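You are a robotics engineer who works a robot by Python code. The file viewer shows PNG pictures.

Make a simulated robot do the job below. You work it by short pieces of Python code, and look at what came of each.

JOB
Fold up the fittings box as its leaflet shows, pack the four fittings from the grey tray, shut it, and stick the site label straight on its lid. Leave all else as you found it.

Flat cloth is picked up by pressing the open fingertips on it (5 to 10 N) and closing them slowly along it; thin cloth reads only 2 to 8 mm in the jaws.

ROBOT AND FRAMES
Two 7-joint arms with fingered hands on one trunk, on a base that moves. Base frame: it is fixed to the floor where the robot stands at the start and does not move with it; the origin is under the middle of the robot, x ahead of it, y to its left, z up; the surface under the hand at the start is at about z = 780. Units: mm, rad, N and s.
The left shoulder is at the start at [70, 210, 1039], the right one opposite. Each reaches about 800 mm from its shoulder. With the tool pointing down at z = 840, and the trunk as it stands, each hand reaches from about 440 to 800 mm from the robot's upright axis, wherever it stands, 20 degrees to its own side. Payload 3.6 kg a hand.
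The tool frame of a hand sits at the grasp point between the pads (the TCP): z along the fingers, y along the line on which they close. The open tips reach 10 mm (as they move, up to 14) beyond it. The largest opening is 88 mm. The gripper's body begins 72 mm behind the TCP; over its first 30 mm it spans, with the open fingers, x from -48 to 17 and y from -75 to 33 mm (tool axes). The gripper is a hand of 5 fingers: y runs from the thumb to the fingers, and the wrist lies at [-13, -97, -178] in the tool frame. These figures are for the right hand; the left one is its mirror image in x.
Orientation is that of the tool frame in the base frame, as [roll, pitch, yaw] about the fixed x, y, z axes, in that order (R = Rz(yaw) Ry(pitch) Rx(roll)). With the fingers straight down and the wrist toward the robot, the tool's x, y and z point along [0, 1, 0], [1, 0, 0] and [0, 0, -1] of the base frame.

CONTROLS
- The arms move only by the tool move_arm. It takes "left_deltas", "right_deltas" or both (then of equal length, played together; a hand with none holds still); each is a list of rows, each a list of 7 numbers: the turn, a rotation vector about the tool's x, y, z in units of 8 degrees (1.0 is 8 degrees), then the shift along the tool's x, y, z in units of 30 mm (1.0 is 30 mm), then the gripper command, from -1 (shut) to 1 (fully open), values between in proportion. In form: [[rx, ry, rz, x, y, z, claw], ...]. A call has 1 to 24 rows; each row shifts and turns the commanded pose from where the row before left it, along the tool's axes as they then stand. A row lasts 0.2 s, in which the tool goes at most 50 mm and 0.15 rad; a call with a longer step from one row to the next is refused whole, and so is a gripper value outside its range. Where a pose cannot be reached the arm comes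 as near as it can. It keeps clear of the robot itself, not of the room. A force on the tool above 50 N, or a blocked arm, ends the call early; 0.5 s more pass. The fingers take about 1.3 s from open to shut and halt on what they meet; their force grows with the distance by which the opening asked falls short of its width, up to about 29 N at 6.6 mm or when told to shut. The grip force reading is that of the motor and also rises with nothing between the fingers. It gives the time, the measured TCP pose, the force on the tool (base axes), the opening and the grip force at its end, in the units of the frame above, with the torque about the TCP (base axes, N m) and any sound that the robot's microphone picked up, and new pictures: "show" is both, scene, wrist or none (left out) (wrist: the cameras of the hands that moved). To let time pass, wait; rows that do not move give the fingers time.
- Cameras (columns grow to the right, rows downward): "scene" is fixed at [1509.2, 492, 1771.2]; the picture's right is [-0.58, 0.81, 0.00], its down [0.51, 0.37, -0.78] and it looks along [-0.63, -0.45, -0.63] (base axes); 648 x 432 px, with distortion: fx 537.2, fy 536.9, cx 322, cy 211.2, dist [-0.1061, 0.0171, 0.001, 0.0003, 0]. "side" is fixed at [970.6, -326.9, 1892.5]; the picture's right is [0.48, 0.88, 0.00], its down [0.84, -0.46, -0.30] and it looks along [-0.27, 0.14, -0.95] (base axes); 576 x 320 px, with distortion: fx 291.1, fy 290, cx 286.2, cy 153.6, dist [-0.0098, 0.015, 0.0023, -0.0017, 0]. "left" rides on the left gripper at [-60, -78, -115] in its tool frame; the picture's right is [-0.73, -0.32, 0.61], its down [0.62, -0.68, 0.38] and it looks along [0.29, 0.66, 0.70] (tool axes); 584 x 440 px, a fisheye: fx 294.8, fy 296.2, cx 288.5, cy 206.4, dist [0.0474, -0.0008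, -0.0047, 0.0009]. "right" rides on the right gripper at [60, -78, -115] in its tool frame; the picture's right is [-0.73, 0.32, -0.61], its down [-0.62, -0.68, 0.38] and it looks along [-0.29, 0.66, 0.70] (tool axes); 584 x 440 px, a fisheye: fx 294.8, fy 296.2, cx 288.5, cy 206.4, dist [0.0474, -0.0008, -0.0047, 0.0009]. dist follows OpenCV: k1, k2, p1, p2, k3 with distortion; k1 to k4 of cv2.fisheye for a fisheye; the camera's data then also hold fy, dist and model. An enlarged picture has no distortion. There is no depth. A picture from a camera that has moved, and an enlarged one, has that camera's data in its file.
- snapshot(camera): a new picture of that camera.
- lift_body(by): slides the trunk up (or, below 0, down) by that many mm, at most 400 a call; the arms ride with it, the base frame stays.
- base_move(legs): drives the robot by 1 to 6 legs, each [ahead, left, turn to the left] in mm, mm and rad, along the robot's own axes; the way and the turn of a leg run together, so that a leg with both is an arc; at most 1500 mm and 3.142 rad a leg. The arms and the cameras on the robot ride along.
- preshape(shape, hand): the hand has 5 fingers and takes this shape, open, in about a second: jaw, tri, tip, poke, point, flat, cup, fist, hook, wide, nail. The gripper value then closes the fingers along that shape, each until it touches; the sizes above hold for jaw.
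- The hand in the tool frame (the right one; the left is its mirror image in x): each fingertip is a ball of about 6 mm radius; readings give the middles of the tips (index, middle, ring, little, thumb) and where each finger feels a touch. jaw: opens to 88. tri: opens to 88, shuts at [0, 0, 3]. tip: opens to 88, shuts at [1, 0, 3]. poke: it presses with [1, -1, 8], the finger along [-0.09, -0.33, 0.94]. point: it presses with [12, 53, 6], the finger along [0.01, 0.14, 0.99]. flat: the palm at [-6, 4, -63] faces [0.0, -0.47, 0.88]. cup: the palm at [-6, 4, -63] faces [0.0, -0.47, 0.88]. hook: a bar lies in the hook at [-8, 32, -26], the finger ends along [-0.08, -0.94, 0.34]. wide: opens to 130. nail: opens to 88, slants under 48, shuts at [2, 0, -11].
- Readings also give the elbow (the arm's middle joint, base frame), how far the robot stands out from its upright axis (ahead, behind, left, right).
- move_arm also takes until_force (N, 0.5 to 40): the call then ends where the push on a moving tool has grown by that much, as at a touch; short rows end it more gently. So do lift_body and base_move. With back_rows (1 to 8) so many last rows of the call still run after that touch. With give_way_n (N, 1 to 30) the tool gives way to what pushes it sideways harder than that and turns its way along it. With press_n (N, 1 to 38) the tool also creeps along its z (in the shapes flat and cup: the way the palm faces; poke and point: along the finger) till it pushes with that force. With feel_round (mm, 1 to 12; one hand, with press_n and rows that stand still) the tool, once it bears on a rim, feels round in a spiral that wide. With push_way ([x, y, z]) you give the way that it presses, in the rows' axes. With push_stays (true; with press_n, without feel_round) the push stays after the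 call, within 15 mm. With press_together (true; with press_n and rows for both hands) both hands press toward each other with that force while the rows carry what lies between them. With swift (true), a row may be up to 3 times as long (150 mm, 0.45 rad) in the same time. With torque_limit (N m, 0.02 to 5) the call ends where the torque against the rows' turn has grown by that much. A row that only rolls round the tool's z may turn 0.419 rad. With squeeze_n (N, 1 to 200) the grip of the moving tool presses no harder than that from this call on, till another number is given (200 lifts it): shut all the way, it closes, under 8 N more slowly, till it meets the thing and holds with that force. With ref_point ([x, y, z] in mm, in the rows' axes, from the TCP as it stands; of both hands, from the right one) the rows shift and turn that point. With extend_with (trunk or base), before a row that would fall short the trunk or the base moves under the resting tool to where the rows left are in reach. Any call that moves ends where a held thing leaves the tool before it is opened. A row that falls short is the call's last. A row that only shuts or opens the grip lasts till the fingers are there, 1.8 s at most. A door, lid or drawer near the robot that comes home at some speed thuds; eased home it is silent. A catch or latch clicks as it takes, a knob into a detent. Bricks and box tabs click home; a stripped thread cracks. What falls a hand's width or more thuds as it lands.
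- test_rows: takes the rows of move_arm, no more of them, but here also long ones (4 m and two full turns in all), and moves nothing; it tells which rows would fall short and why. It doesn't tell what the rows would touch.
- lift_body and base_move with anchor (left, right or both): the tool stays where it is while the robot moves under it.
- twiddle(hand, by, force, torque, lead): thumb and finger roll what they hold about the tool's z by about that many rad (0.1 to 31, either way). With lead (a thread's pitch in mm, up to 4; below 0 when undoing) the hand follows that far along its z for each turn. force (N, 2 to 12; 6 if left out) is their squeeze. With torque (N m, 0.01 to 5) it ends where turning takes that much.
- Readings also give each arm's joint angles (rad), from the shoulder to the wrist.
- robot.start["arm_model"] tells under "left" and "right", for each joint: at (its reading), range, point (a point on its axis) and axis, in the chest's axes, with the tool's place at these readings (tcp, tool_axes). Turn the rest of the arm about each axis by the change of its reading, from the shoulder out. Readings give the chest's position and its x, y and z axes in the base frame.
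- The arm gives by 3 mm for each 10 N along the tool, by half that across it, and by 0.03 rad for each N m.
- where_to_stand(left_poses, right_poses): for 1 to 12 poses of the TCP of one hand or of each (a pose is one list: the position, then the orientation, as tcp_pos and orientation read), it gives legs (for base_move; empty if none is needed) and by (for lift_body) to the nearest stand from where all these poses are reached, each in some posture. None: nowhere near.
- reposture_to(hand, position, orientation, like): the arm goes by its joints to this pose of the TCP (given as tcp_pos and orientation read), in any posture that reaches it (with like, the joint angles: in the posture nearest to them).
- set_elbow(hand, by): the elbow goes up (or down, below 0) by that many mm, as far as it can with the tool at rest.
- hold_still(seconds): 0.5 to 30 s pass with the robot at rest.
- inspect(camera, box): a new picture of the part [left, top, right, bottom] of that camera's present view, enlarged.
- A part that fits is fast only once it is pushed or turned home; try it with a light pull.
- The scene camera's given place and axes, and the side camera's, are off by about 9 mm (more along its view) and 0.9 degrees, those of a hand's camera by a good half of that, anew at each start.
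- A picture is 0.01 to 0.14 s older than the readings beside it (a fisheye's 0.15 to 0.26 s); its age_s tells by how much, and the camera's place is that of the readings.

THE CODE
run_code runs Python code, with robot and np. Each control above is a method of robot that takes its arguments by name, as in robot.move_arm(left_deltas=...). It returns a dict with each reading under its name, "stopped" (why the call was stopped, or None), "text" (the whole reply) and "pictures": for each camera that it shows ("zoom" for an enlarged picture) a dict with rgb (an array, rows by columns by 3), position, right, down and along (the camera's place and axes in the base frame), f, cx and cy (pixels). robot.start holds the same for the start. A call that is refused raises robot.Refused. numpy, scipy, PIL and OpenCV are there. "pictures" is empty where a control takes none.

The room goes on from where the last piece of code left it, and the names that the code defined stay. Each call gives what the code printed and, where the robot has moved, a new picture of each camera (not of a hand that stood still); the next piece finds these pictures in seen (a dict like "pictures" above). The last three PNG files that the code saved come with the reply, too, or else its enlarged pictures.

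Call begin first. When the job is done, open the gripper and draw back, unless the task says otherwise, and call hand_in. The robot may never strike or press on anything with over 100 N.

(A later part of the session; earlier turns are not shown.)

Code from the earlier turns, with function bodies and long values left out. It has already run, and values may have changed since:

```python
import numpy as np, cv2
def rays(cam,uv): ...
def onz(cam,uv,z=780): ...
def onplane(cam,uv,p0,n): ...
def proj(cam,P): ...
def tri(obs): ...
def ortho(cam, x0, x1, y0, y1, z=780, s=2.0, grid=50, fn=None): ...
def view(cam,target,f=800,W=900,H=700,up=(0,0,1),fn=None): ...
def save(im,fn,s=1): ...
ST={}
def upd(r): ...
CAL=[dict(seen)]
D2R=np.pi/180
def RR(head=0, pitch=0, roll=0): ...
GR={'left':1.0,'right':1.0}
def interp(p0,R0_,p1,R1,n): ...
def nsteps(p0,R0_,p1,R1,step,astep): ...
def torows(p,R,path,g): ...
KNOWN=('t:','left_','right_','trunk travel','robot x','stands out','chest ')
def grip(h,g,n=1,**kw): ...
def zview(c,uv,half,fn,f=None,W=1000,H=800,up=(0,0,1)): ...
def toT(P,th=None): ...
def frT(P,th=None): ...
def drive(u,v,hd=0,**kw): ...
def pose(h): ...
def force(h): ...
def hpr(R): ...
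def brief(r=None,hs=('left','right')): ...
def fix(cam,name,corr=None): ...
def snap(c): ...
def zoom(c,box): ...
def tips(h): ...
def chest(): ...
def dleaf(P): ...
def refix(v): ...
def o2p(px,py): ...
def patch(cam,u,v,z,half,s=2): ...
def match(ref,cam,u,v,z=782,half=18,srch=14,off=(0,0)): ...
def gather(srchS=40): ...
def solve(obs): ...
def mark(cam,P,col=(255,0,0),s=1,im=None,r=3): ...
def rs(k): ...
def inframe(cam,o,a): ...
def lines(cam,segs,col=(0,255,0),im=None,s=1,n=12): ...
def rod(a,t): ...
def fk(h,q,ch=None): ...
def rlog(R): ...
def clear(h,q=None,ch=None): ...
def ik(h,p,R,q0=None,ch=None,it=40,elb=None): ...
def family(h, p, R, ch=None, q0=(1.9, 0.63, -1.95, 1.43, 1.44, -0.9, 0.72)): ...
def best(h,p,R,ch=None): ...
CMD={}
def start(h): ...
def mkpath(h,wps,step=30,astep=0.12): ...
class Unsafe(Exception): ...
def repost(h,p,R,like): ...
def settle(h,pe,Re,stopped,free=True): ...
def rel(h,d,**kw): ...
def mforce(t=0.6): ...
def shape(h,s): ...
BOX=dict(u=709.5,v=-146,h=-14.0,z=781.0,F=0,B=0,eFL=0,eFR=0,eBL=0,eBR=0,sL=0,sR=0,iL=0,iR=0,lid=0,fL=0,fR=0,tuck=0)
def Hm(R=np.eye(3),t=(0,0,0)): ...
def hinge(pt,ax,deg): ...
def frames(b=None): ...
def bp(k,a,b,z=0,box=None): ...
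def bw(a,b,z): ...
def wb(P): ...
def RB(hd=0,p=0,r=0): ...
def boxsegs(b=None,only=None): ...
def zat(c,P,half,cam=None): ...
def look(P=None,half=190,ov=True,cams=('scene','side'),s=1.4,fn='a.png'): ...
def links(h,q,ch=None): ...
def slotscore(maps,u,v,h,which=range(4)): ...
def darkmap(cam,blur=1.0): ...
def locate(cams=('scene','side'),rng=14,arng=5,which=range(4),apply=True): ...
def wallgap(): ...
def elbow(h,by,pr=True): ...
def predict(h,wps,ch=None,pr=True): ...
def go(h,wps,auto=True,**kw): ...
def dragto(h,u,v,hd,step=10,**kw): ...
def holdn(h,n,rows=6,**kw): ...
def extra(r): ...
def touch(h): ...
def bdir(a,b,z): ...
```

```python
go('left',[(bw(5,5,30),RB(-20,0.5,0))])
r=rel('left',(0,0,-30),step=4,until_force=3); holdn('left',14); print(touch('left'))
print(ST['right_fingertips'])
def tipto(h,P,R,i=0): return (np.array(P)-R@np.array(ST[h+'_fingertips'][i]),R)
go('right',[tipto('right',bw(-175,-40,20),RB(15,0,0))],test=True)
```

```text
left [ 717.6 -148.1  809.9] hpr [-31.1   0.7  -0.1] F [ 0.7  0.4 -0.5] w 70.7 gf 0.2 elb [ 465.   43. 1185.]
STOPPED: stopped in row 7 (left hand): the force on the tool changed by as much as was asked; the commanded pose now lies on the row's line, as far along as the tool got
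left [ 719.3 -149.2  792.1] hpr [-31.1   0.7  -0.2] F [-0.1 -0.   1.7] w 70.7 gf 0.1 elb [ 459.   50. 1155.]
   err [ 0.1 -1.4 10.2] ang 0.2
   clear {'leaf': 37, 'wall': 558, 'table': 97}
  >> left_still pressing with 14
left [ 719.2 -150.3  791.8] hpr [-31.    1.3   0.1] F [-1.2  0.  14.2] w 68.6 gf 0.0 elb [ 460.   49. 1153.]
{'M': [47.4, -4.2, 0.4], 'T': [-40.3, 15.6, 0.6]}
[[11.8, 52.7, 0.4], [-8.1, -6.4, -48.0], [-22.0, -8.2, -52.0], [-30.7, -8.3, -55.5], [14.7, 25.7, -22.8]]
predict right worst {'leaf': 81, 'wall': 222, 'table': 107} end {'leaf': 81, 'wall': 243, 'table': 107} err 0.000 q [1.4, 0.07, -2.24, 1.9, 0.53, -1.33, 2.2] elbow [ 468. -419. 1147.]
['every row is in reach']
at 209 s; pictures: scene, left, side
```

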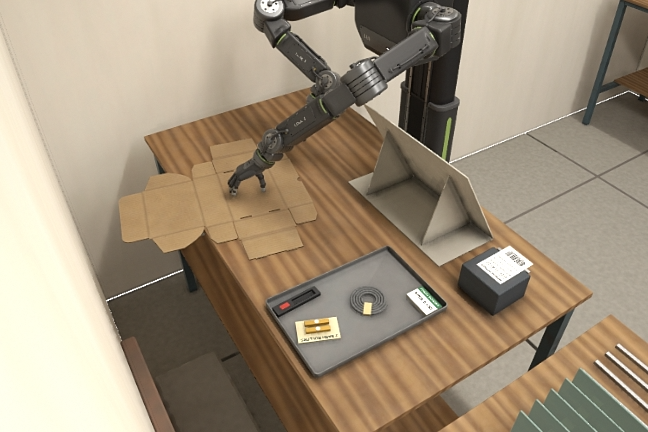

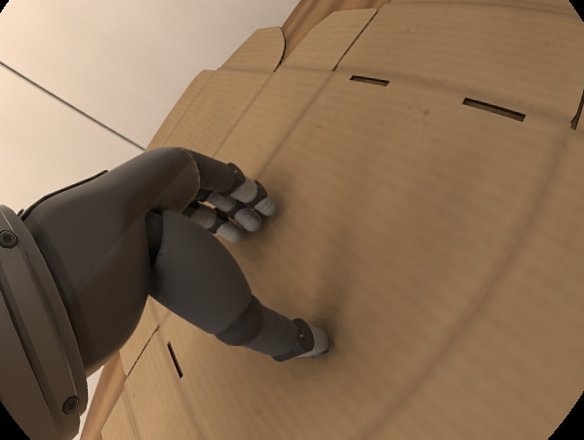

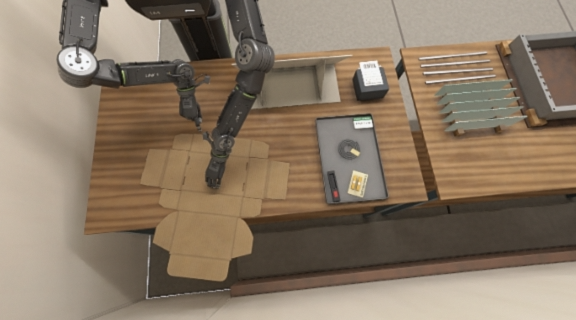

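```python
def extra(r):
    for l in r['text'].split('\n'):
        if l and not l.startswith(KNOWN) and 'joints allow a turn' not in l and not l.startswith('stopped in row'): print('  >>',l)
    for k in r:
        if k not in robot.start and 'joints allow' not in k and 'mean force' not in k and 'touch' not in k and 'still pressing' not in k and k.startswith(('left_','right_')): print('  >>',k,r[k])
    for h in('left','right'): ST[h+'_touch']=r.get(h+'_touch')
go('right',[tipto('right',bw(-172,-40,20),RB(10,0,0))])
r=rel('right',(0,0,-22),step=3,until_force=1.5); print(touch('right'),ST['right_touch'],ST['right_fingertips'][0])
for i in range(8):
    rel('right',bdir(2,0,0),quiet=True); t=touch('right'); tt=ST['right_touch']; f=mforce(); print(i,wb(tips('right')[0]),f['right'],f['left'],t,tt and tt[0],ST['right_fingertips'][0])
    if f['right'][0]<-4.5: break
save(zat('scene',tips('right')[0],40),'a.png',1.4)
save(zoom('right',[240,130,360,250]),'b.png',1.2)
```

```text
right [ 484.4 -169.   801.1] hpr [-1.3  0.2 -0.2] F [-0.1  0.2 -0.1] w 80.4 gf 0.1 elb [ 463. -411. 1139.]
STOPPED: stopped in row 8 (right hand): the force on the tool changed by as much as was asked; the commanded pose now lies on the row's line, as far along as the tool got
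right [ 484.3 -168.1  783.4] hpr [-1.4  0.3 -0.1] F [-0.4  0.   1.9] w 0.0 gf 0.0 elb [ 459. -410. 1128.]
{'I': [-171.4, -40.0, -2.6]} [[11.6, 53.4, 3.7], None, None, None, None] [11.8, 52.7, 0.4]
0 [-171.3  -39.6    1.2] [-1.2  0.3  3.6] [-0.6  0.  13.6] {'I': [-170.3, -37.5, -2.3]} [13.0, 53.4, 4.9] [11.1, 52.3, 1.3]
1 [-168.9  -39.2    2.6] [-0.4 -0.1  1. ] [-1.1  0.3 14.3] {'I': [-169.0, -39.1, -1.6]} [12.3, 53.1, 4.2] [12.2, 53.2, 0.0]
2 [-165.4  -38.9    4.3] [-1.1  0.5  1.9] [-1.8  0.4 14.2] {'I': [-168.2, -39.2, -1.6]} [12.2, 52.0, 5.0] [12.4, 54.9, -1.4]
3 [-164.8  -39.7    2. ] [-0.8  0.6  2. ] [-1.   0.3 14. ] {'I': [-164.6, -39.2, -1.9]} [11.8, 53.2, 4.5] [11.4, 52.9, 0.5]
4 [-163.9  -38.9    2.7] [0.1 0.3 0.6] [-1.4  0.3 14.1] {'I': [-161.6, -39.1, -2.1]} [10.6, 53.6, 3.9] [11.1, 51.1, -0.8]
5 [-163.   -40.3    2.7] [-3.4  0.4  3.2] [-1.1  0.4 13.5] {'I': [-159.3, -41.9, -0.0]} [9.3, 54.0, 3.3] [11.7, 50.4, 0.2]
6 [-163.5  -41.2    2. ] [-7.9  0.4  5.2] [ 0.8  0.7 13.1] {'I': [-159.6, -41.9, -1.0]} [10.2, 53.6, 4.2] [11.5, 49.6, 1.1]
at 223 s; pictures: scene, right, side, a.png, b.png
```

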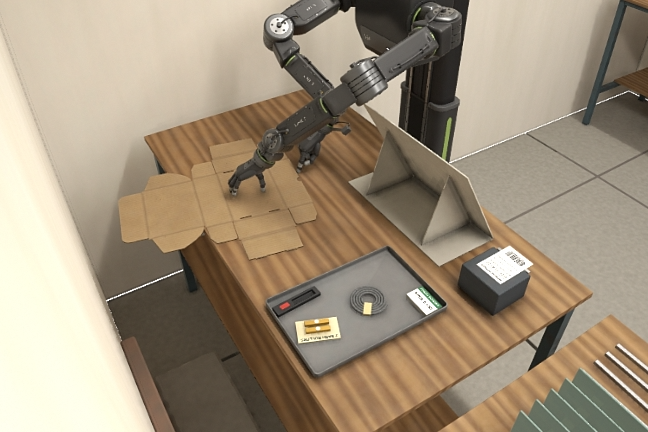

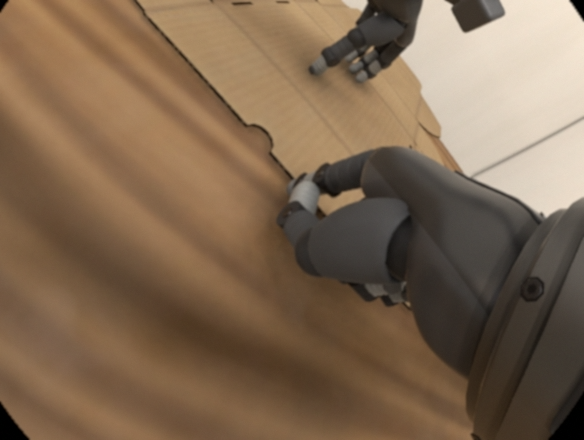

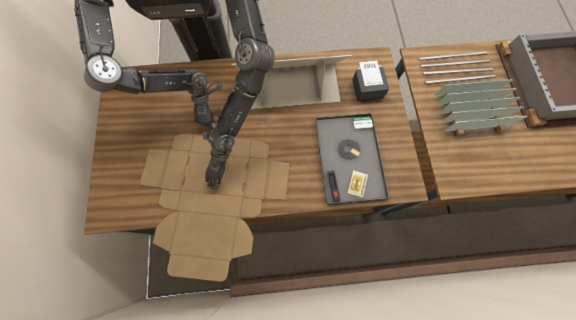

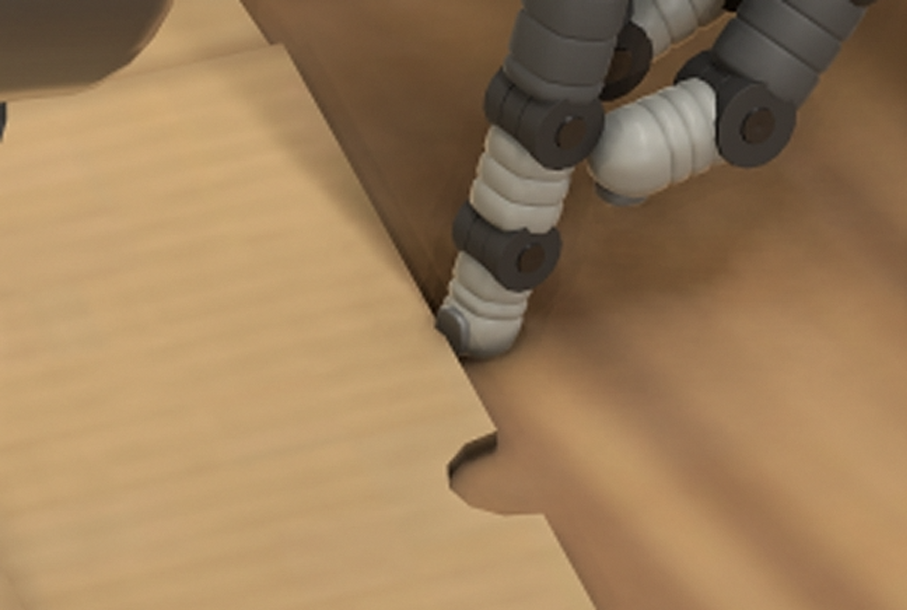

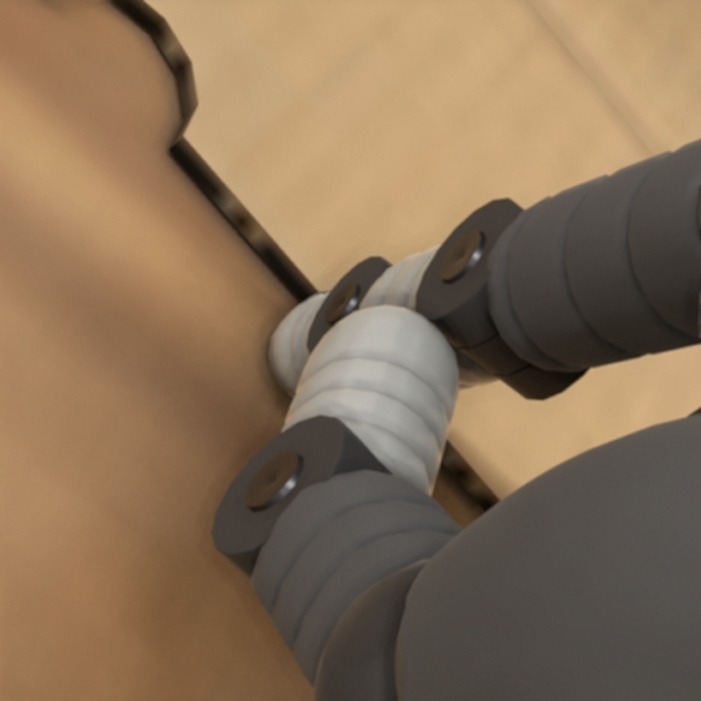

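```python
p0=start('right')[0].copy()
for z in(2,4,7,10,14,18):
    zz=max(0,z-2); da=78.5-np.sqrt(78.5**2-zz**2)
    go('right',[(p0+bdir(da,0,z),None)],quiet=True,step=2); t=touch('right'); f=mforce(); print(z,wb(tips('right')[0]),f['right'],f['left'],t,ST['right_fingertips'][0])
    if f['right'][0]>-1: break
save(zat('scene',tips('right')[0],60),'a.png',1.4)
```

```text
2 [-154.3  -38.4    4.5] [ 0.5 -0.2  0.6] [ 1.7 -0.4 14.4] {} [12.0, 56.3, -0.7]
at 224 s; pictures: scene, right, side, a.png
```

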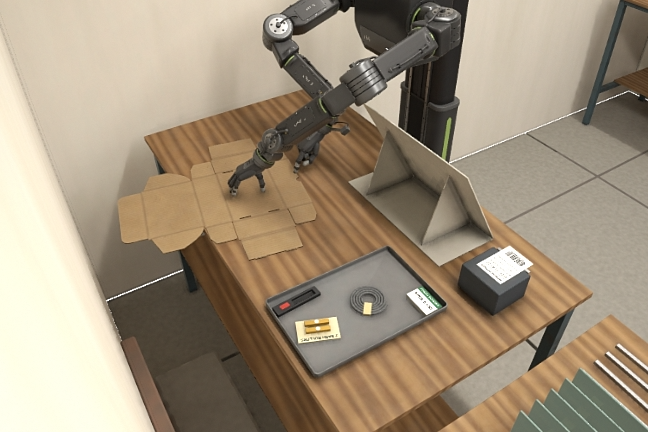

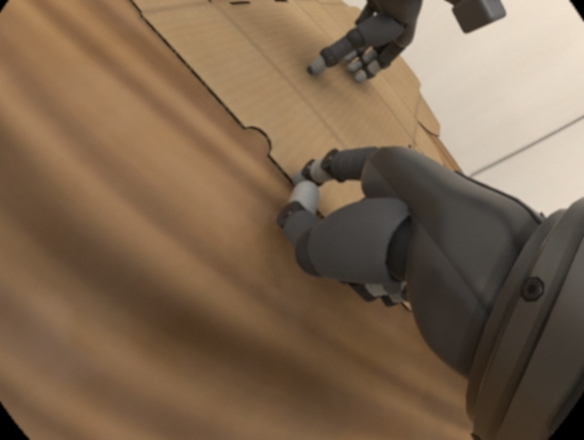

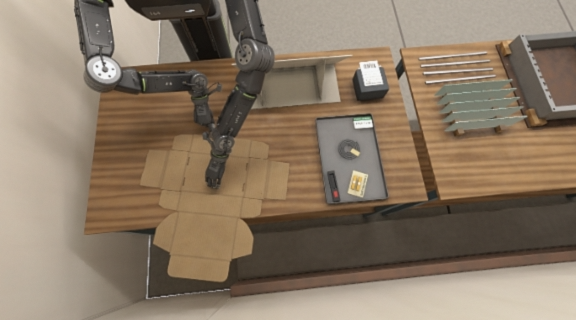

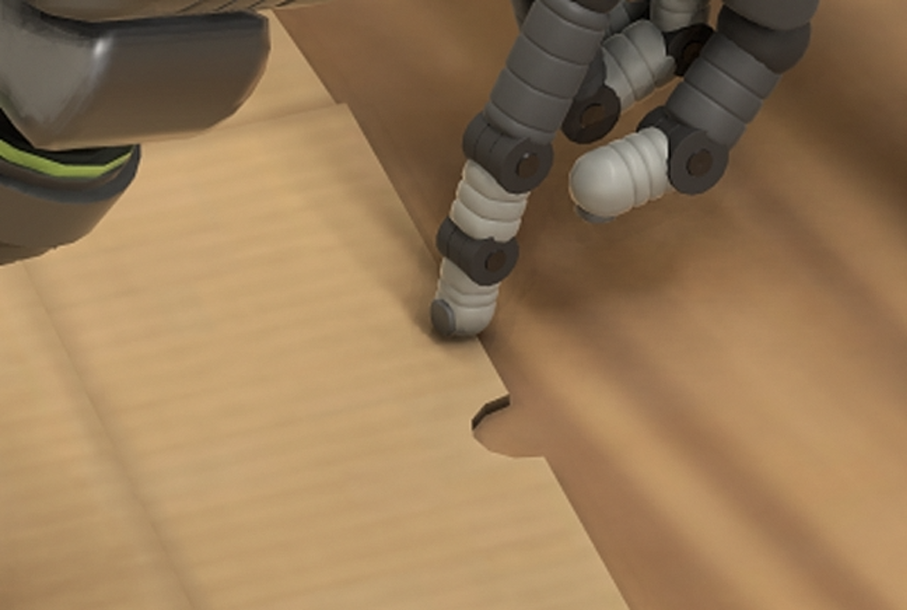

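```python
lib12=r'''
def go2(wl,wr,step=15,astep=0.08,quiet=False,margin=12,hold=0,**kw):
    W={'left':wl,'right':wr}
    for h in W:
        c,e=predict(h,W[h],pr=False)
        if c<42 and ST[h+'_joint angles'][2]>-2.42 and kw.get('auto',True): elbow(h,60,pr=False); c,e=predict(h,W[h],pr=False)
        if (c<margin and c<min(clear(h).values())-2) or e>0.03: raise Unsafe(f'{h} clearance {c} err {e}')
    kw.pop('auto',None)
    cur={h:start(h) for h in W}; path={h:[] for h in W}
    for i in range(len(wl)):
        tg={h:(cur[h][0] if W[h][i][0] is None else np.array(W[h][i][0],float),cur[h][1] if W[h][i][1] is None else W[h][i][1]) for h in W}
        n=max(nsteps(*cur[h],*tg[h],step,astep) for h in W)
        for h in W: path[h]+=interp(*cur[h],*tg[h],n)
        cur=tg
    for h in W: path[h]+=[path[h][-1]]*hold
    rows={h:torows(*start(h),path[h],GR[h]) for h in W}
    for i in range(0,len(rows['left']),24):
        r=upd(robot.move_arm(left_deltas=rows['left'][i:i+24],right_deltas=rows['right'][i:i+24],**kw)); extra(r)
        if r['stopped']: break
    for h in W: settle(h,*path[h][-1],r['stopped'])
    if not quiet or r['stopped']: brief(r)
    for h in W:
        if min(clear(h).values())<25: print('   clear',h,clear(h))
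    return r
def rel2(dl,dr,**kw): return go2([(start('left')[0]+np.array(dl,float),None)],[(start('right')[0]+np.array(dr,float),None)],**kw)
def tipto(h,P,R,i=0): return (np.array(P)-R@np.array(ST[h+'_fingertips'][i]),R)
def ride(fn):
    # base or trunk move with the arms riding along: keep the commanded poses
    old={h:(pose(h),start(h)) for h in('left','right')}; r=fn()
    for h in old:
        (p,R),(pc,Rc)=old[h]; p2,R2=pose(h); CMD[h]=(p2+(pc-p)*0,R2)
    return r
'''
exec(lib12)
rel('right',bdir(-20,0,40),quiet=True); rel('left',(0,0,60),quiet=True); shape('left','point')
locate(cams=('scene','side'),rng=8,arng=3)
go('right',[tipto('right',bw(-115,-212,50),RR(5,0,0))])
go('left',[tipto('left',bw(-115,212,110),RR(-10,0,0)),tipto('left',bw(-115,212,2),RR(-10,0,0))],test=True)
```

```text
box [ 715.3 -152.2  -10.8] score 2.60 [('scene', [-2.4, 0.1, -0.3]), ('side', [0.4, 1.0, -0.0])]
right [ 510.7 -354.6  833.8] hpr [ 5.2 -0.3 -0.1] F [ 0.1  0.6 -0.1] w 80.4 gf 0.0 elb [ 410. -611. 1186.]
predict left worst {'leaf': -38, 'wall': 577, 'table': 89} end {'leaf': -38, 'wall': 670, 'table': 89} err 0.000 q [1.37, 1.08, -2.13, 1.72, 0.46, -0.44, 1.28] elbow [ 321.  255. 1157.]
['every row is in reach']
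at 230 s; pictures: scene, right, left, side, 296_zoom.png, 298_zoom.png
```

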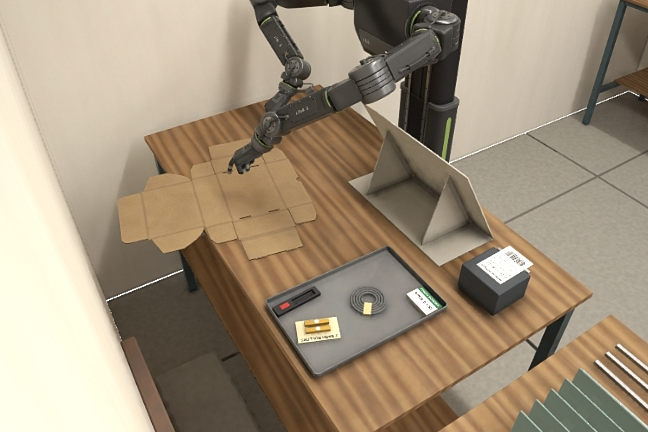

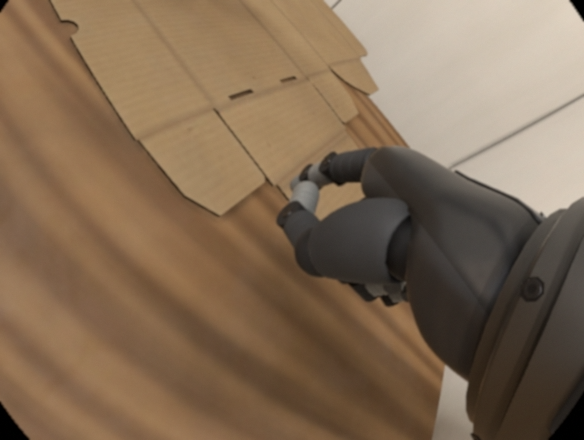

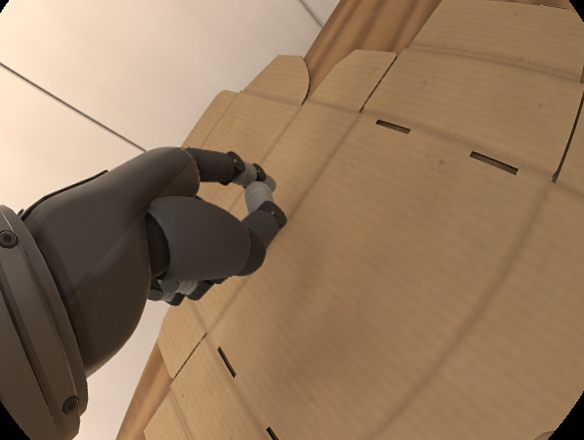

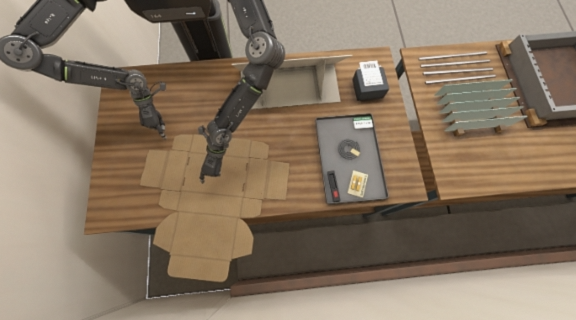

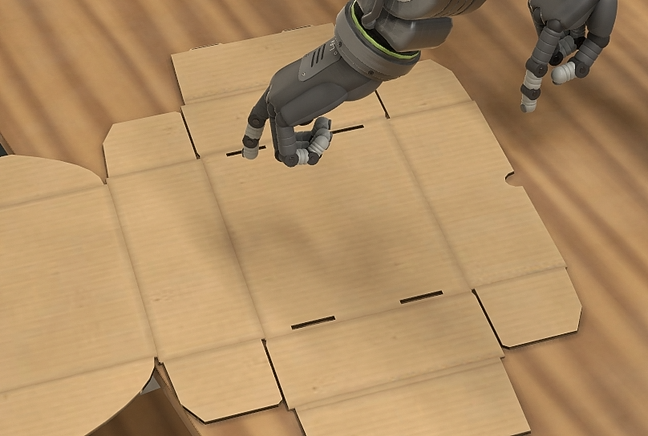

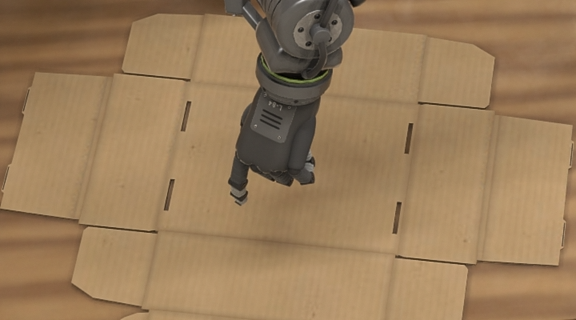

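```python
go('left',[tipto('left',[700,-60,960],RR(-15,0,0))],quiet=True)
go('right',[tipto('right',bw(42,-116.5,30),RR(10,5,0))])
locate(cams=('right',),rng=4,arng=1,which=[0,1,3],apply=False)
r=rel('right',(0,0,-32),step=3,until_force=2); print(touch('right'))
rel('right',(0,0,-2),quiet=True); print(mforce(),touch('right'))
for i in range(6):
    rel('right',bdir(0,-3,0),quiet=True); t=touch('right'); print(mforce()['right'],t)
locate(cams=('scene','side'),rng=20,arng=3,which=[0,1,3])
```

```text
right [ 686.5 -293.9  808.5] hpr [10.2  4.7 -0.1] F [ 0.1 -1.2  0.2] w 80.4 gf 0.0 elb [ 451. -531. 1149.]
box [ 720.  -154.2  -11.1] score 0.35 
STOPPED: stopped in row 11 (right hand): the force on the tool changed by as much as was asked; the commanded pose now lies on the row's line, as far along as the tool got
right [ 684.2 -294.6  782.6] hpr [10.   5.  -0.2] F [-0.2  0.   1.1] w 80.4 gf 0.1 elb [ 448. -526. 1128.]
   err [-1.5  0.2  6.3] ang 0.2
{'I': [40.9, -115.3, -0.3]}
{'left': array([-0.2, -0.1, -0. ]), 'right': array([-0.4, -0.4,  3.5])} {'I': [43.4, -115.7, -1.1]}
[0.2 1.3 3. ] {'I': [42.2, -115.5, 1.7]}
[-0.   1.6  3.4] {'I': [43.8, -119.1, 0.7]}
[0.1 1.9 3.9] {'I': [43.3, -121.6, 0.3]}
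[0.  1.9 3.8] {'I': [40.3, -127.2, 1.3]}
[0.4 1.3 3.3] {'I': [43.5, -127.6, 0.3]}
[0.6 1.3 3.6] {'I': [44.0, -130.2, 1.3]}
box [ 714.7 -155.9  -10.3] score 2.07 [('scene', [-1.3, -1.7, -0.1]), ('side', [0.9, 0.1, -0.1])]
at 246 s; pictures: scene, right, left, side, 321_zoom.png, 323_zoom.png
```

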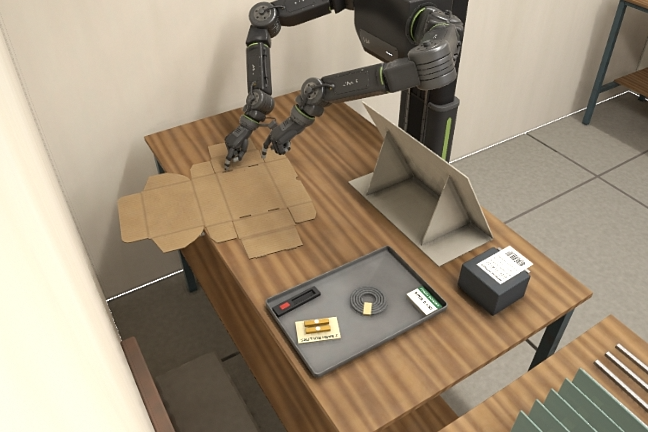

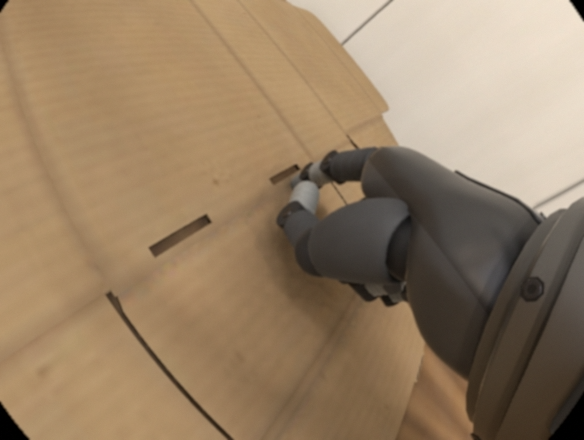

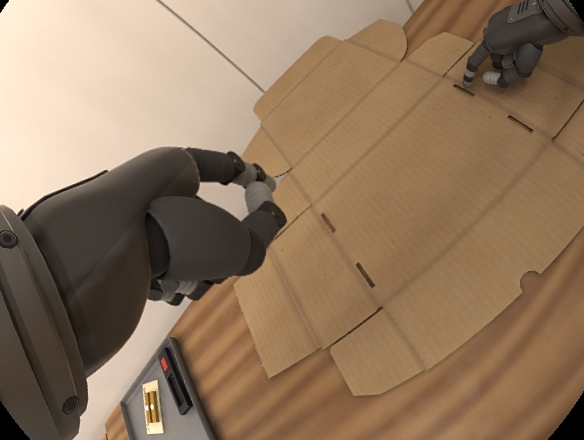

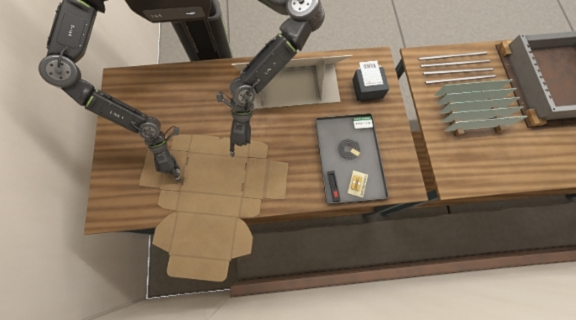

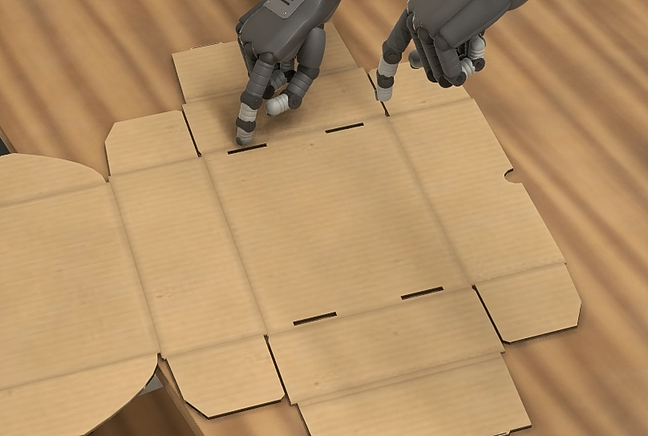

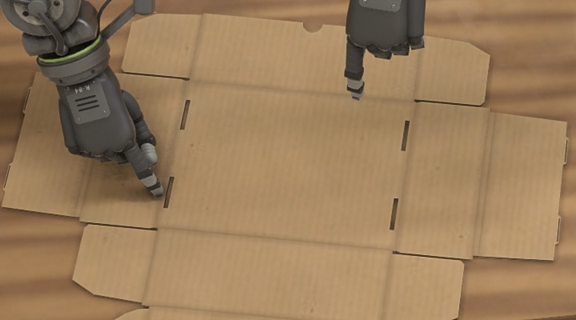

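```python
rel('right',(0,0,40),quiet=True)
go('right',[tipto('right',bw(-112,-210,40),RR(5,-8,0))],quiet=True)
for pt in(-15,-25,-35):
    for hd in(-10,-35):
        p,R=tipto('left',bw(-112,210,2),RR(hd,pt,0)); f=family('left',p,R,q0=ST['left_joint angles']); print(pt,hd,[(round(q[2],1),clear('left',q)['leaf']) for q in f[-12::2]])
```

```text
-15 -10 [(np.float64(-1.3), -50), (np.float64(-1.5), -39), (np.float64(-1.8), -26), (np.float64(-2.0), -12), (np.float64(-2.2), 3), (np.float64(-2.4), 19)]
-15 -35 [(np.float64(-1.3), -34), (np.float64(-1.5), -26), (np.float64(-1.8), -15), (np.float64(-2.0), -3), (np.float64(-2.2), 11), (np.float64(-2.4), 24)]
-25 -10 [(np.float64(-1.3), -38), (np.float64(-1.5), -21), (np.float64(-1.8), -4), (np.float64(-2.0), 14), (np.float64(-2.2), 29), (np.float64(-2.4), 43)]
-25 -35 [(np.float64(-1.4), -28), (np.float64(-1.6), -11), (np.float64(-1.8), 6), (np.float64(-2.0), 23), (np.float64(-2.3), 40), (np.float64(-2.5), 53)]
-35 -10 [(np.float64(-1.4), -19), (np.float64(-1.6), 1), (np.float64(-1.8), 16), (np.float64(-2.1), 35), (np.float64(-2.3), 53), (np.float64(-2.5), 69)]
-35 -35 [(np.float64(-1.4), -20), (np.float64(-1.6), -5), (np.float64(-1.8), 10), (np.float64(-2.0), 29), (np.float64(-2.2), 50), (np.float64(-2.4), 69)]
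at 249 s; pictures: scene, right, side
```

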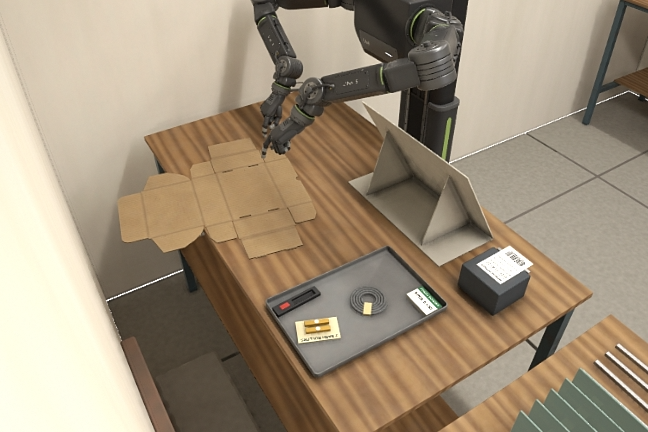

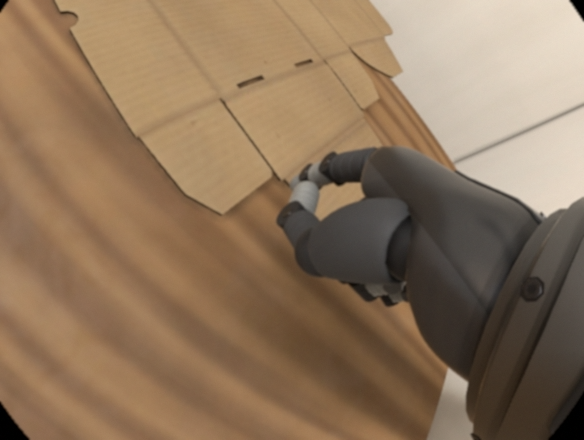

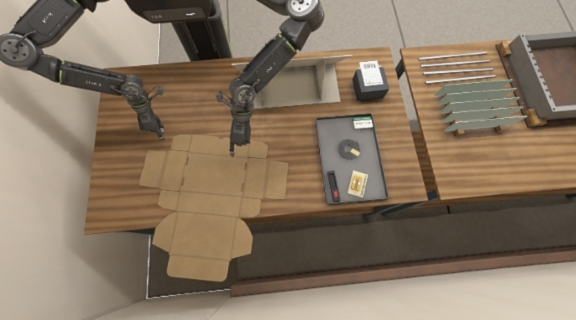

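```python
def gos(h,wps,chunk=45,**kw):
    path=mkpath(h,wps,chunk,0.2)
    for i,w in enumerate(path):
        r=go(h,[w],**{**kw,'quiet':kw.get('quiet',False) or i<len(path)-1})
        if r['stopped']: break
    return r
Rl=RR(-20,-35,0)
go('left',[tipto('left',bw(-112,212,150),Rl)]); elbow('left',60)
gos('left',[tipto('left',bw(-112,212,18),Rl)]); print(clear('left'))
rel('left',(0,0,-20),step=3,until_force=1.5); print(touch('left'),wb(tips('left')[0]),clear('left'))
go('right',[tipto('right',bw(-112,-210,15),None if 0 else start('right')[1])],quiet=True)
rel('right',(0,0,-20),step=3,until_force=1.5); print(touch('right'),wb(tips('right')[0]),mforce())
look(P=bw(-60,0,0),half=200)
```

```text
left [607.4  99.3 959.3] hpr [-20.4 -35.3  -0.3] F [-0.7 -0.5  0.6] w 80.6 gf 0.1 elb [ 376.  213. 1255.]
   err [ 0.7  0.7 -3.5] ang 0.4
   left elbow -> [ 385.  184. 1300.] {'leaf': 154, 'wall': 674, 'table': 278}
left [607.1 100.3 830.2] hpr [-19.9 -34.9   0.3] F [ 0.5 -0.1 -0.4] w 80.6 gf 0.1 elb [ 399.  192. 1195.]
{'leaf': 57, 'wall': 672, 'table': 147}
STOPPED: stopped in row 6 (left hand): the force on the tool changed by as much as was asked; the commanded pose now lies on the row's line, as far along as the tool got
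left [607.1  98.1 815.9] hpr [-19.9 -34.8   0.2] F [0.1 0.7 0.2] w 80.6 gf 0.1 elb [ 399.  193. 1178.]
   err [ 0.3 -0.9  5.2] ang 0.3
{'I': [-107.8, 214.1, -2.8]} [-110.3  211.1    2.9] {'leaf': 44, 'wall': 673, 'table': 134}
STOPPED: stopped in row 7 (right hand): the force on the tool changed by as much as was asked; the commanded pose now lies on the row's line, as far along as the tool got
right [ 517.4 -357.7  792.9] hpr [ 4.8 -8.3  0.1] F [ 0.4 -0.2  0.5] w 0.0 gf 0.0 elb [ 402. -614. 1153.]
   err [1.  0.4 8. ] ang 0.3
{'I': [-110.7, -210.2, -2.2]} [-111.  -209.4    3.1] {'left': array([-0.3,  0. ,  0.2]), 'right': array([ 0.2, -0. ,  0.4])}
at 259 s; pictures: scene, right, left, side, a.png
```

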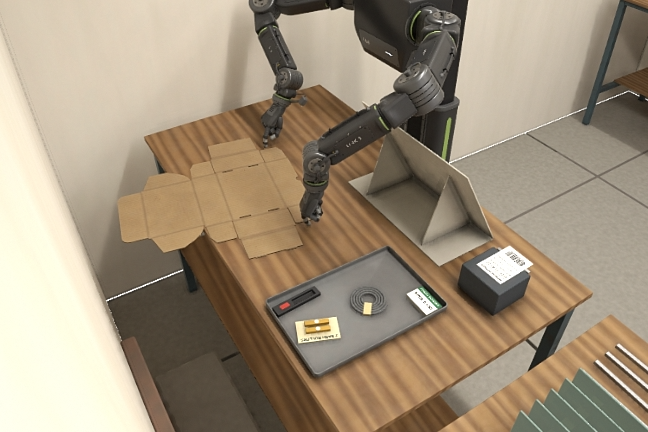

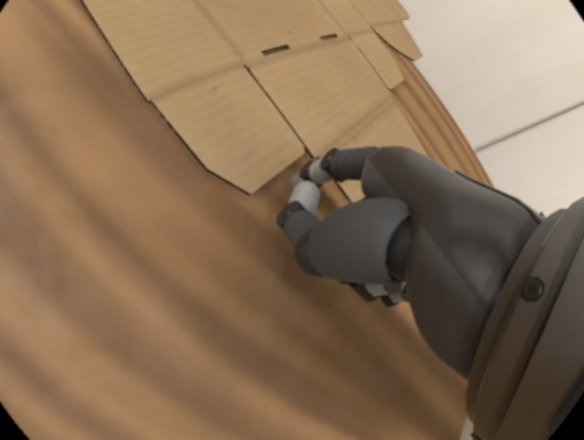

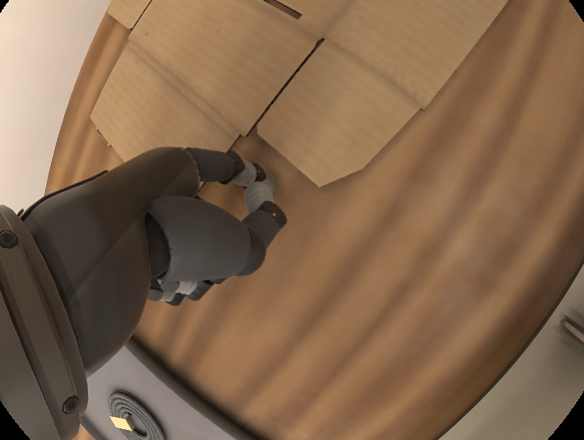

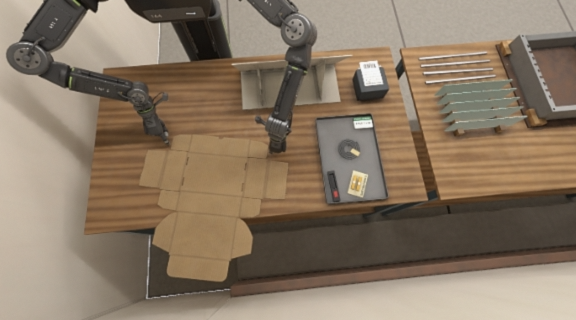

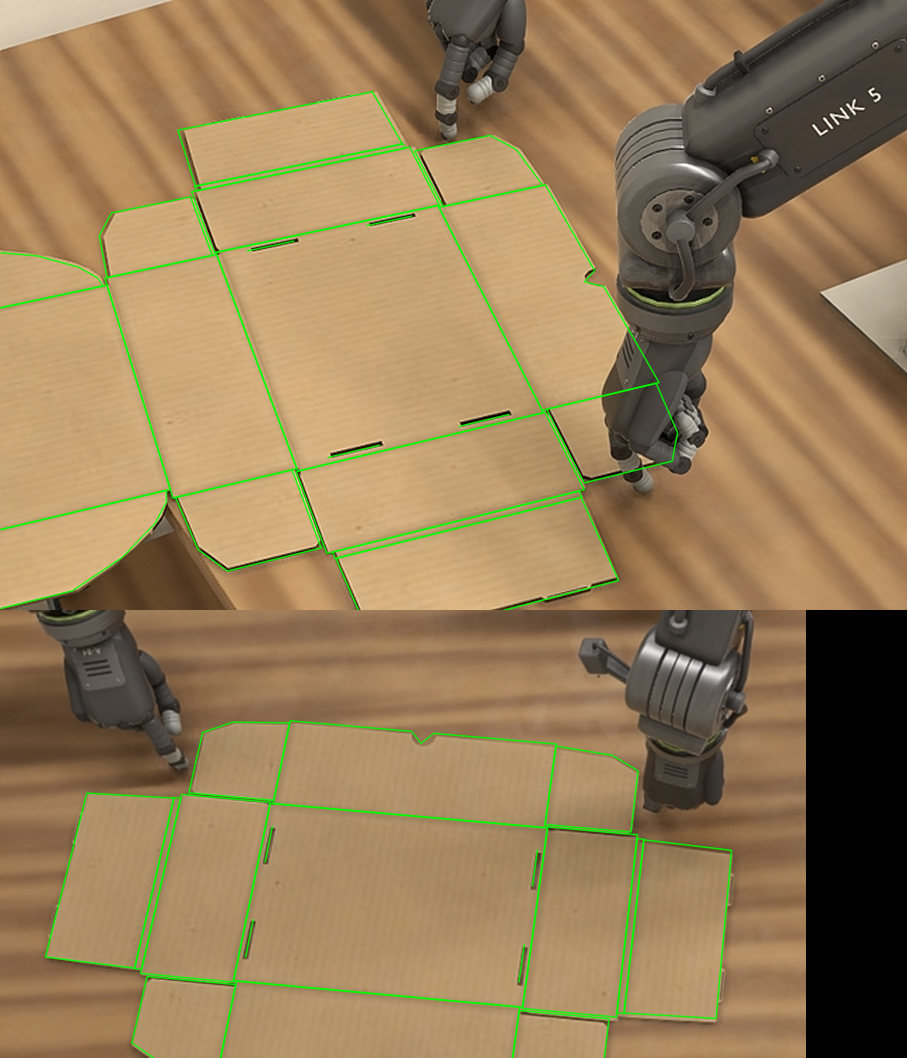

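```python
rel2(bdir(0,-8,0),bdir(0,7,0),step=3,quiet=True)
for i in range(8):
    f=mforce(); fl,fr=wb(f['left']+bw(0,0,0)),wb(f['right']+bw(0,0,0)); print(fl,fr,wb(tips('left')[0]),wb(tips('right')[0]))
    if (fl[1]-fr[1])/2>2.5: break
    rel2(bdir(0,-1,0),bdir(0,1,0),quiet=True)
def carry(u,v,hd,step=10):
    Rz=rod([0,0,1],(hd-BOX['h'])*D2R); c=np.array([BOX['u'],BOX['v'],0]); W=[]
    for h in('left','right'):
        p,R=start(h); o=R@np.array(ST[h+'_fingertips'][0]); W.append([(Rz@(p+o-c)+[u,v,0]-o,R)])
    r=go2(*W,step=step,quiet=True); BOX.update(u=u,v=v,h=hd); print(mforce(),clear('left'),clear('right'),wallgap())
carry(700,-190,-8); locate(rng=16,arng=4)
```

```text
[-0.4  1.2  3.1] [0.2 0.1 0.3] [-112.3  206.7    4.6] [-111.2 -201.9    2.2]
[-0.5  0.9  2.8] [-0.3 -0.3  1. ] [-111.5  202.8    5. ] [-110.6 -202.2    3.1]
[-0.3 -0.1  1.1] [ 0.5 -0.1  1.5] [-109.5  201.7    5.4] [-112.6 -199.4    1.2]
[0.2 0.2 0.3] [-0.1 -0.6  1.6] [-112.6  201.2    5.2] [-109.3 -200.6    2.1]
[0.1 0.3 0.6] [-0.1 -1.1  1.7] [-112.6  199.6    4.5] [-112.3 -198.6    2.6]
[0.3 1.3 0.2] [ 0.3 -1.4  0.7] [-112.3  201.3    4.5] [-113.  -196.6    2.3]
[-0.2  3.8  1.5] [-0.4 -3.3  1.8] [-113.6  199.4    3.8] [-111.5 -197.1    1.5]
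{'left': array([0.3, 5.2, 1.3]), 'right': array([-0.3, -4.2,  1.3])} {'leaf': 45, 'wall': 672, 'table': 136} {'leaf': 292, 'wall': 54, 'table': 106} 48.4047820908263
box [ 701.2 -188.2   -8.6] score 2.75 [('scene', [-2.7, -0.2, -0.7]), ('side', [-0.3, 0.8, -0.0])]
at 273 s; pictures: scene, right, left, side, 360_zoom.png, 362_zoom.png
```

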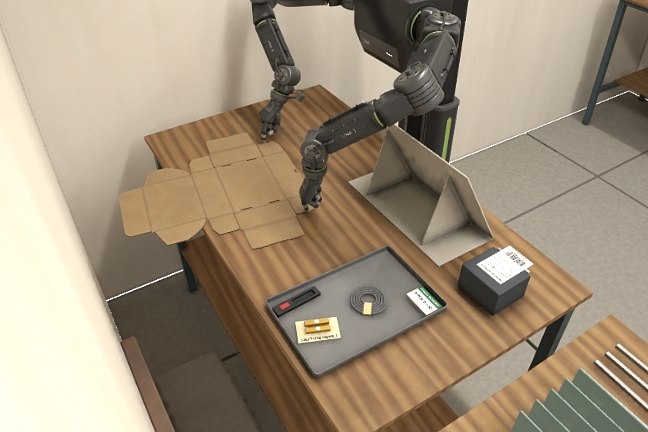

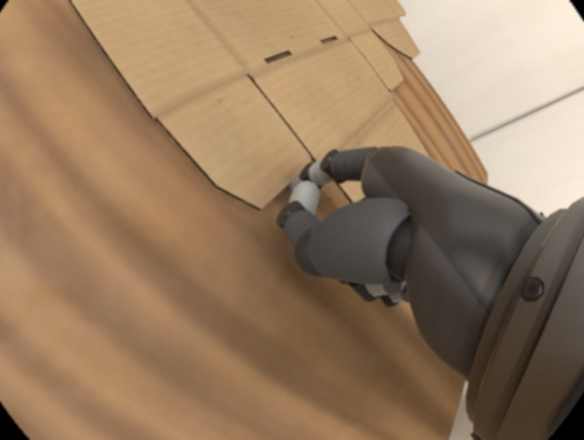

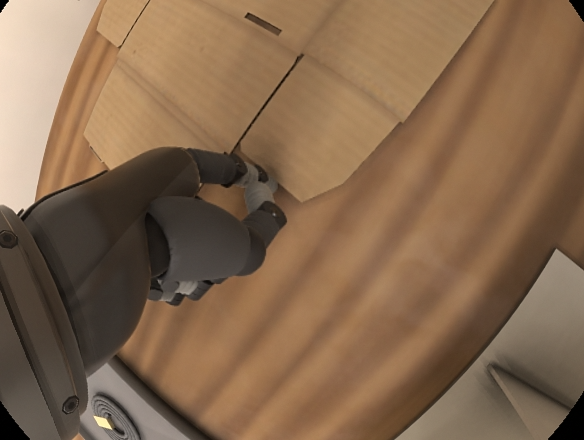

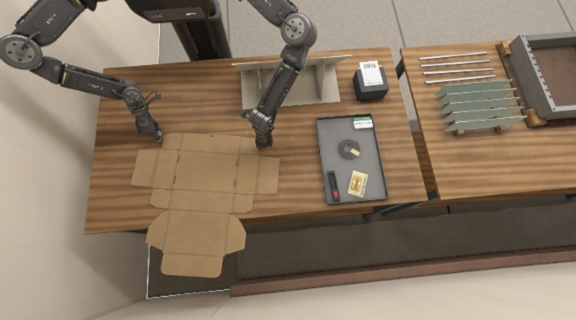

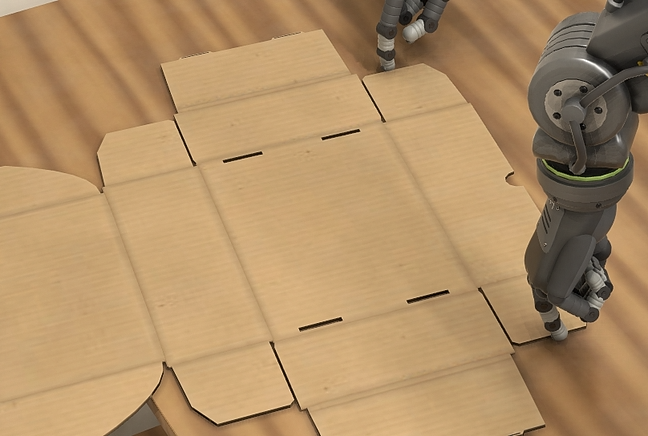

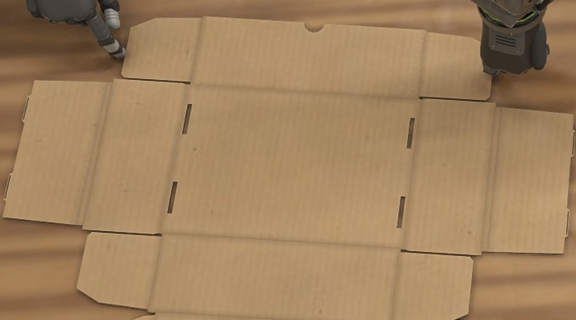

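```python
def locate(cams=('scene','side'),rng=14,arng=5,which=range(4),apply=True,_l=locate):
    _l(cams,rng,arng,which,apply); save(np.zeros((4,4,3),np.uint8),'z.png')
for u,v,hd in[(690,-230,-5),(680,-270,-2.5),(675,-305,-1)]:
    carry(u,v,hd)
    if wallgap()<25: break
locate(rng=10,arng=3); print(wb(tips('left')[0]),wb(tips('right')[0]),ST['right_joint angles'])
```

```text
clear right {'leaf': 339, 'wall': 7, 'table': 105}
{'left': array([0.3, 6.2, 3.1]), 'right': array([-0.1, -4.2,  1.3])} {'leaf': 43, 'wall': 658, 'table': 134} {'leaf': 340, 'wall': 7, 'table': 105} -3.595217909173698
box [ 691.9 -229.7   -4.9] score 2.76 [('scene', [-3.3, -0.3, -0.1]), ('side', [0.4, 0.2, -0.0])]
[-116.3  196.4    5.1] [-111.2 -201.2    1.3] [1.548, 0.948, -2.368, 2.086, 0.408, -0.841, 1.698]
at 275 s; pictures: scene, right, left, side
```

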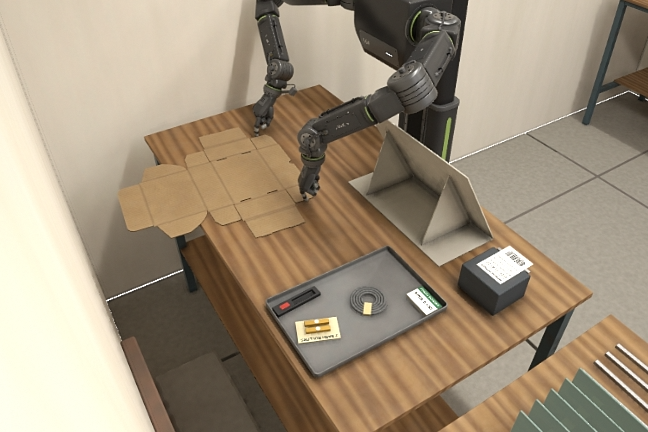

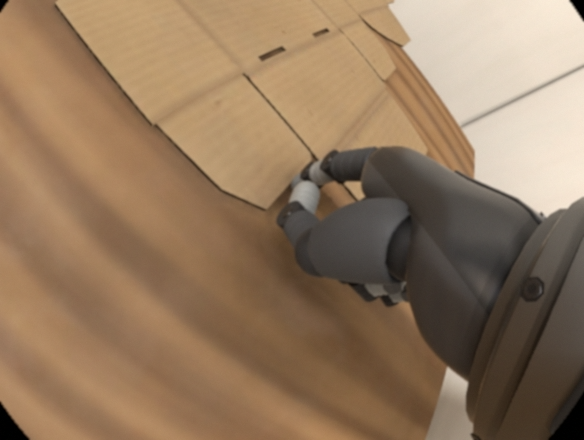

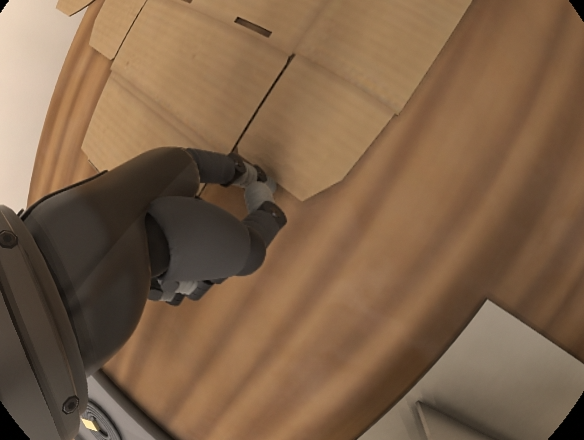

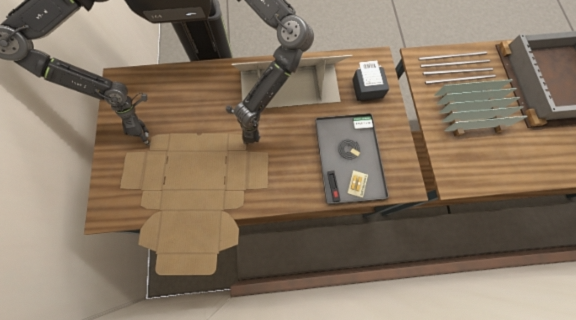

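```python
elbow('right',60); print(wallgap(),ST['right_joint angles'])
c=fix(CAL[2]['right'],'right'); save(c,'a.png',1.5)
g=c['rgb'].astype(float).mean(2)
for y in(365,380,400,420,435):
    xs=np.arange(120,185); x=xs[np.argmax(g[y,xs])]; print(x,y,onz(c,[(x,y)],0))
for nm,box in(('side',[140,0,180,60]),('side',[135,235,175,305])):
    Z=zoom(nm,box); g=Z['rgb'].astype(float).min(2); H=g.shape[0]
    for y in(int(H*.2),int(H*.5),int(H*.8)):
        d=g[y-2:y+3].mean(0); d=d-cv2.blur(d[None],(41,1))[0]; x=np.argmax(d); print(onz(Z,[(x,y)],0))
print(mforce())
```

```text
right elbow -> [ 385. -640. 1201.] {'leaf': 338, 'wall': 23, 'table': 104}
12.404782090826302 [1.648, 0.848, -2.536, 2.072, 0.347, -0.794, 1.871]
171 365 [[ 208.1 -741.4    0. ]]
163 380 [[ 135.3 -741.5    0. ]]
153 400 [[  40.4 -743.8    0. ]]
143 420 [[ -54.3 -745.6    0. ]]
135 435 [[-126.8 -744.8    0. ]]
[[-922.1 -965.2    0. ]]
[[-722.4 -749.2    0. ]]
[[-549.1 -747.4    0. ]]
[[ 947.1 -737.1    0. ]]
[[1068.6 -735.7    0. ]]
[[1185.1 -734.4    0. ]]
{'left': array([0.5, 6.3, 3. ]), 'right': array([-0.9, -5.9,  3.2])}
at 277 s; pictures: scene, right, left, side, a.png
```

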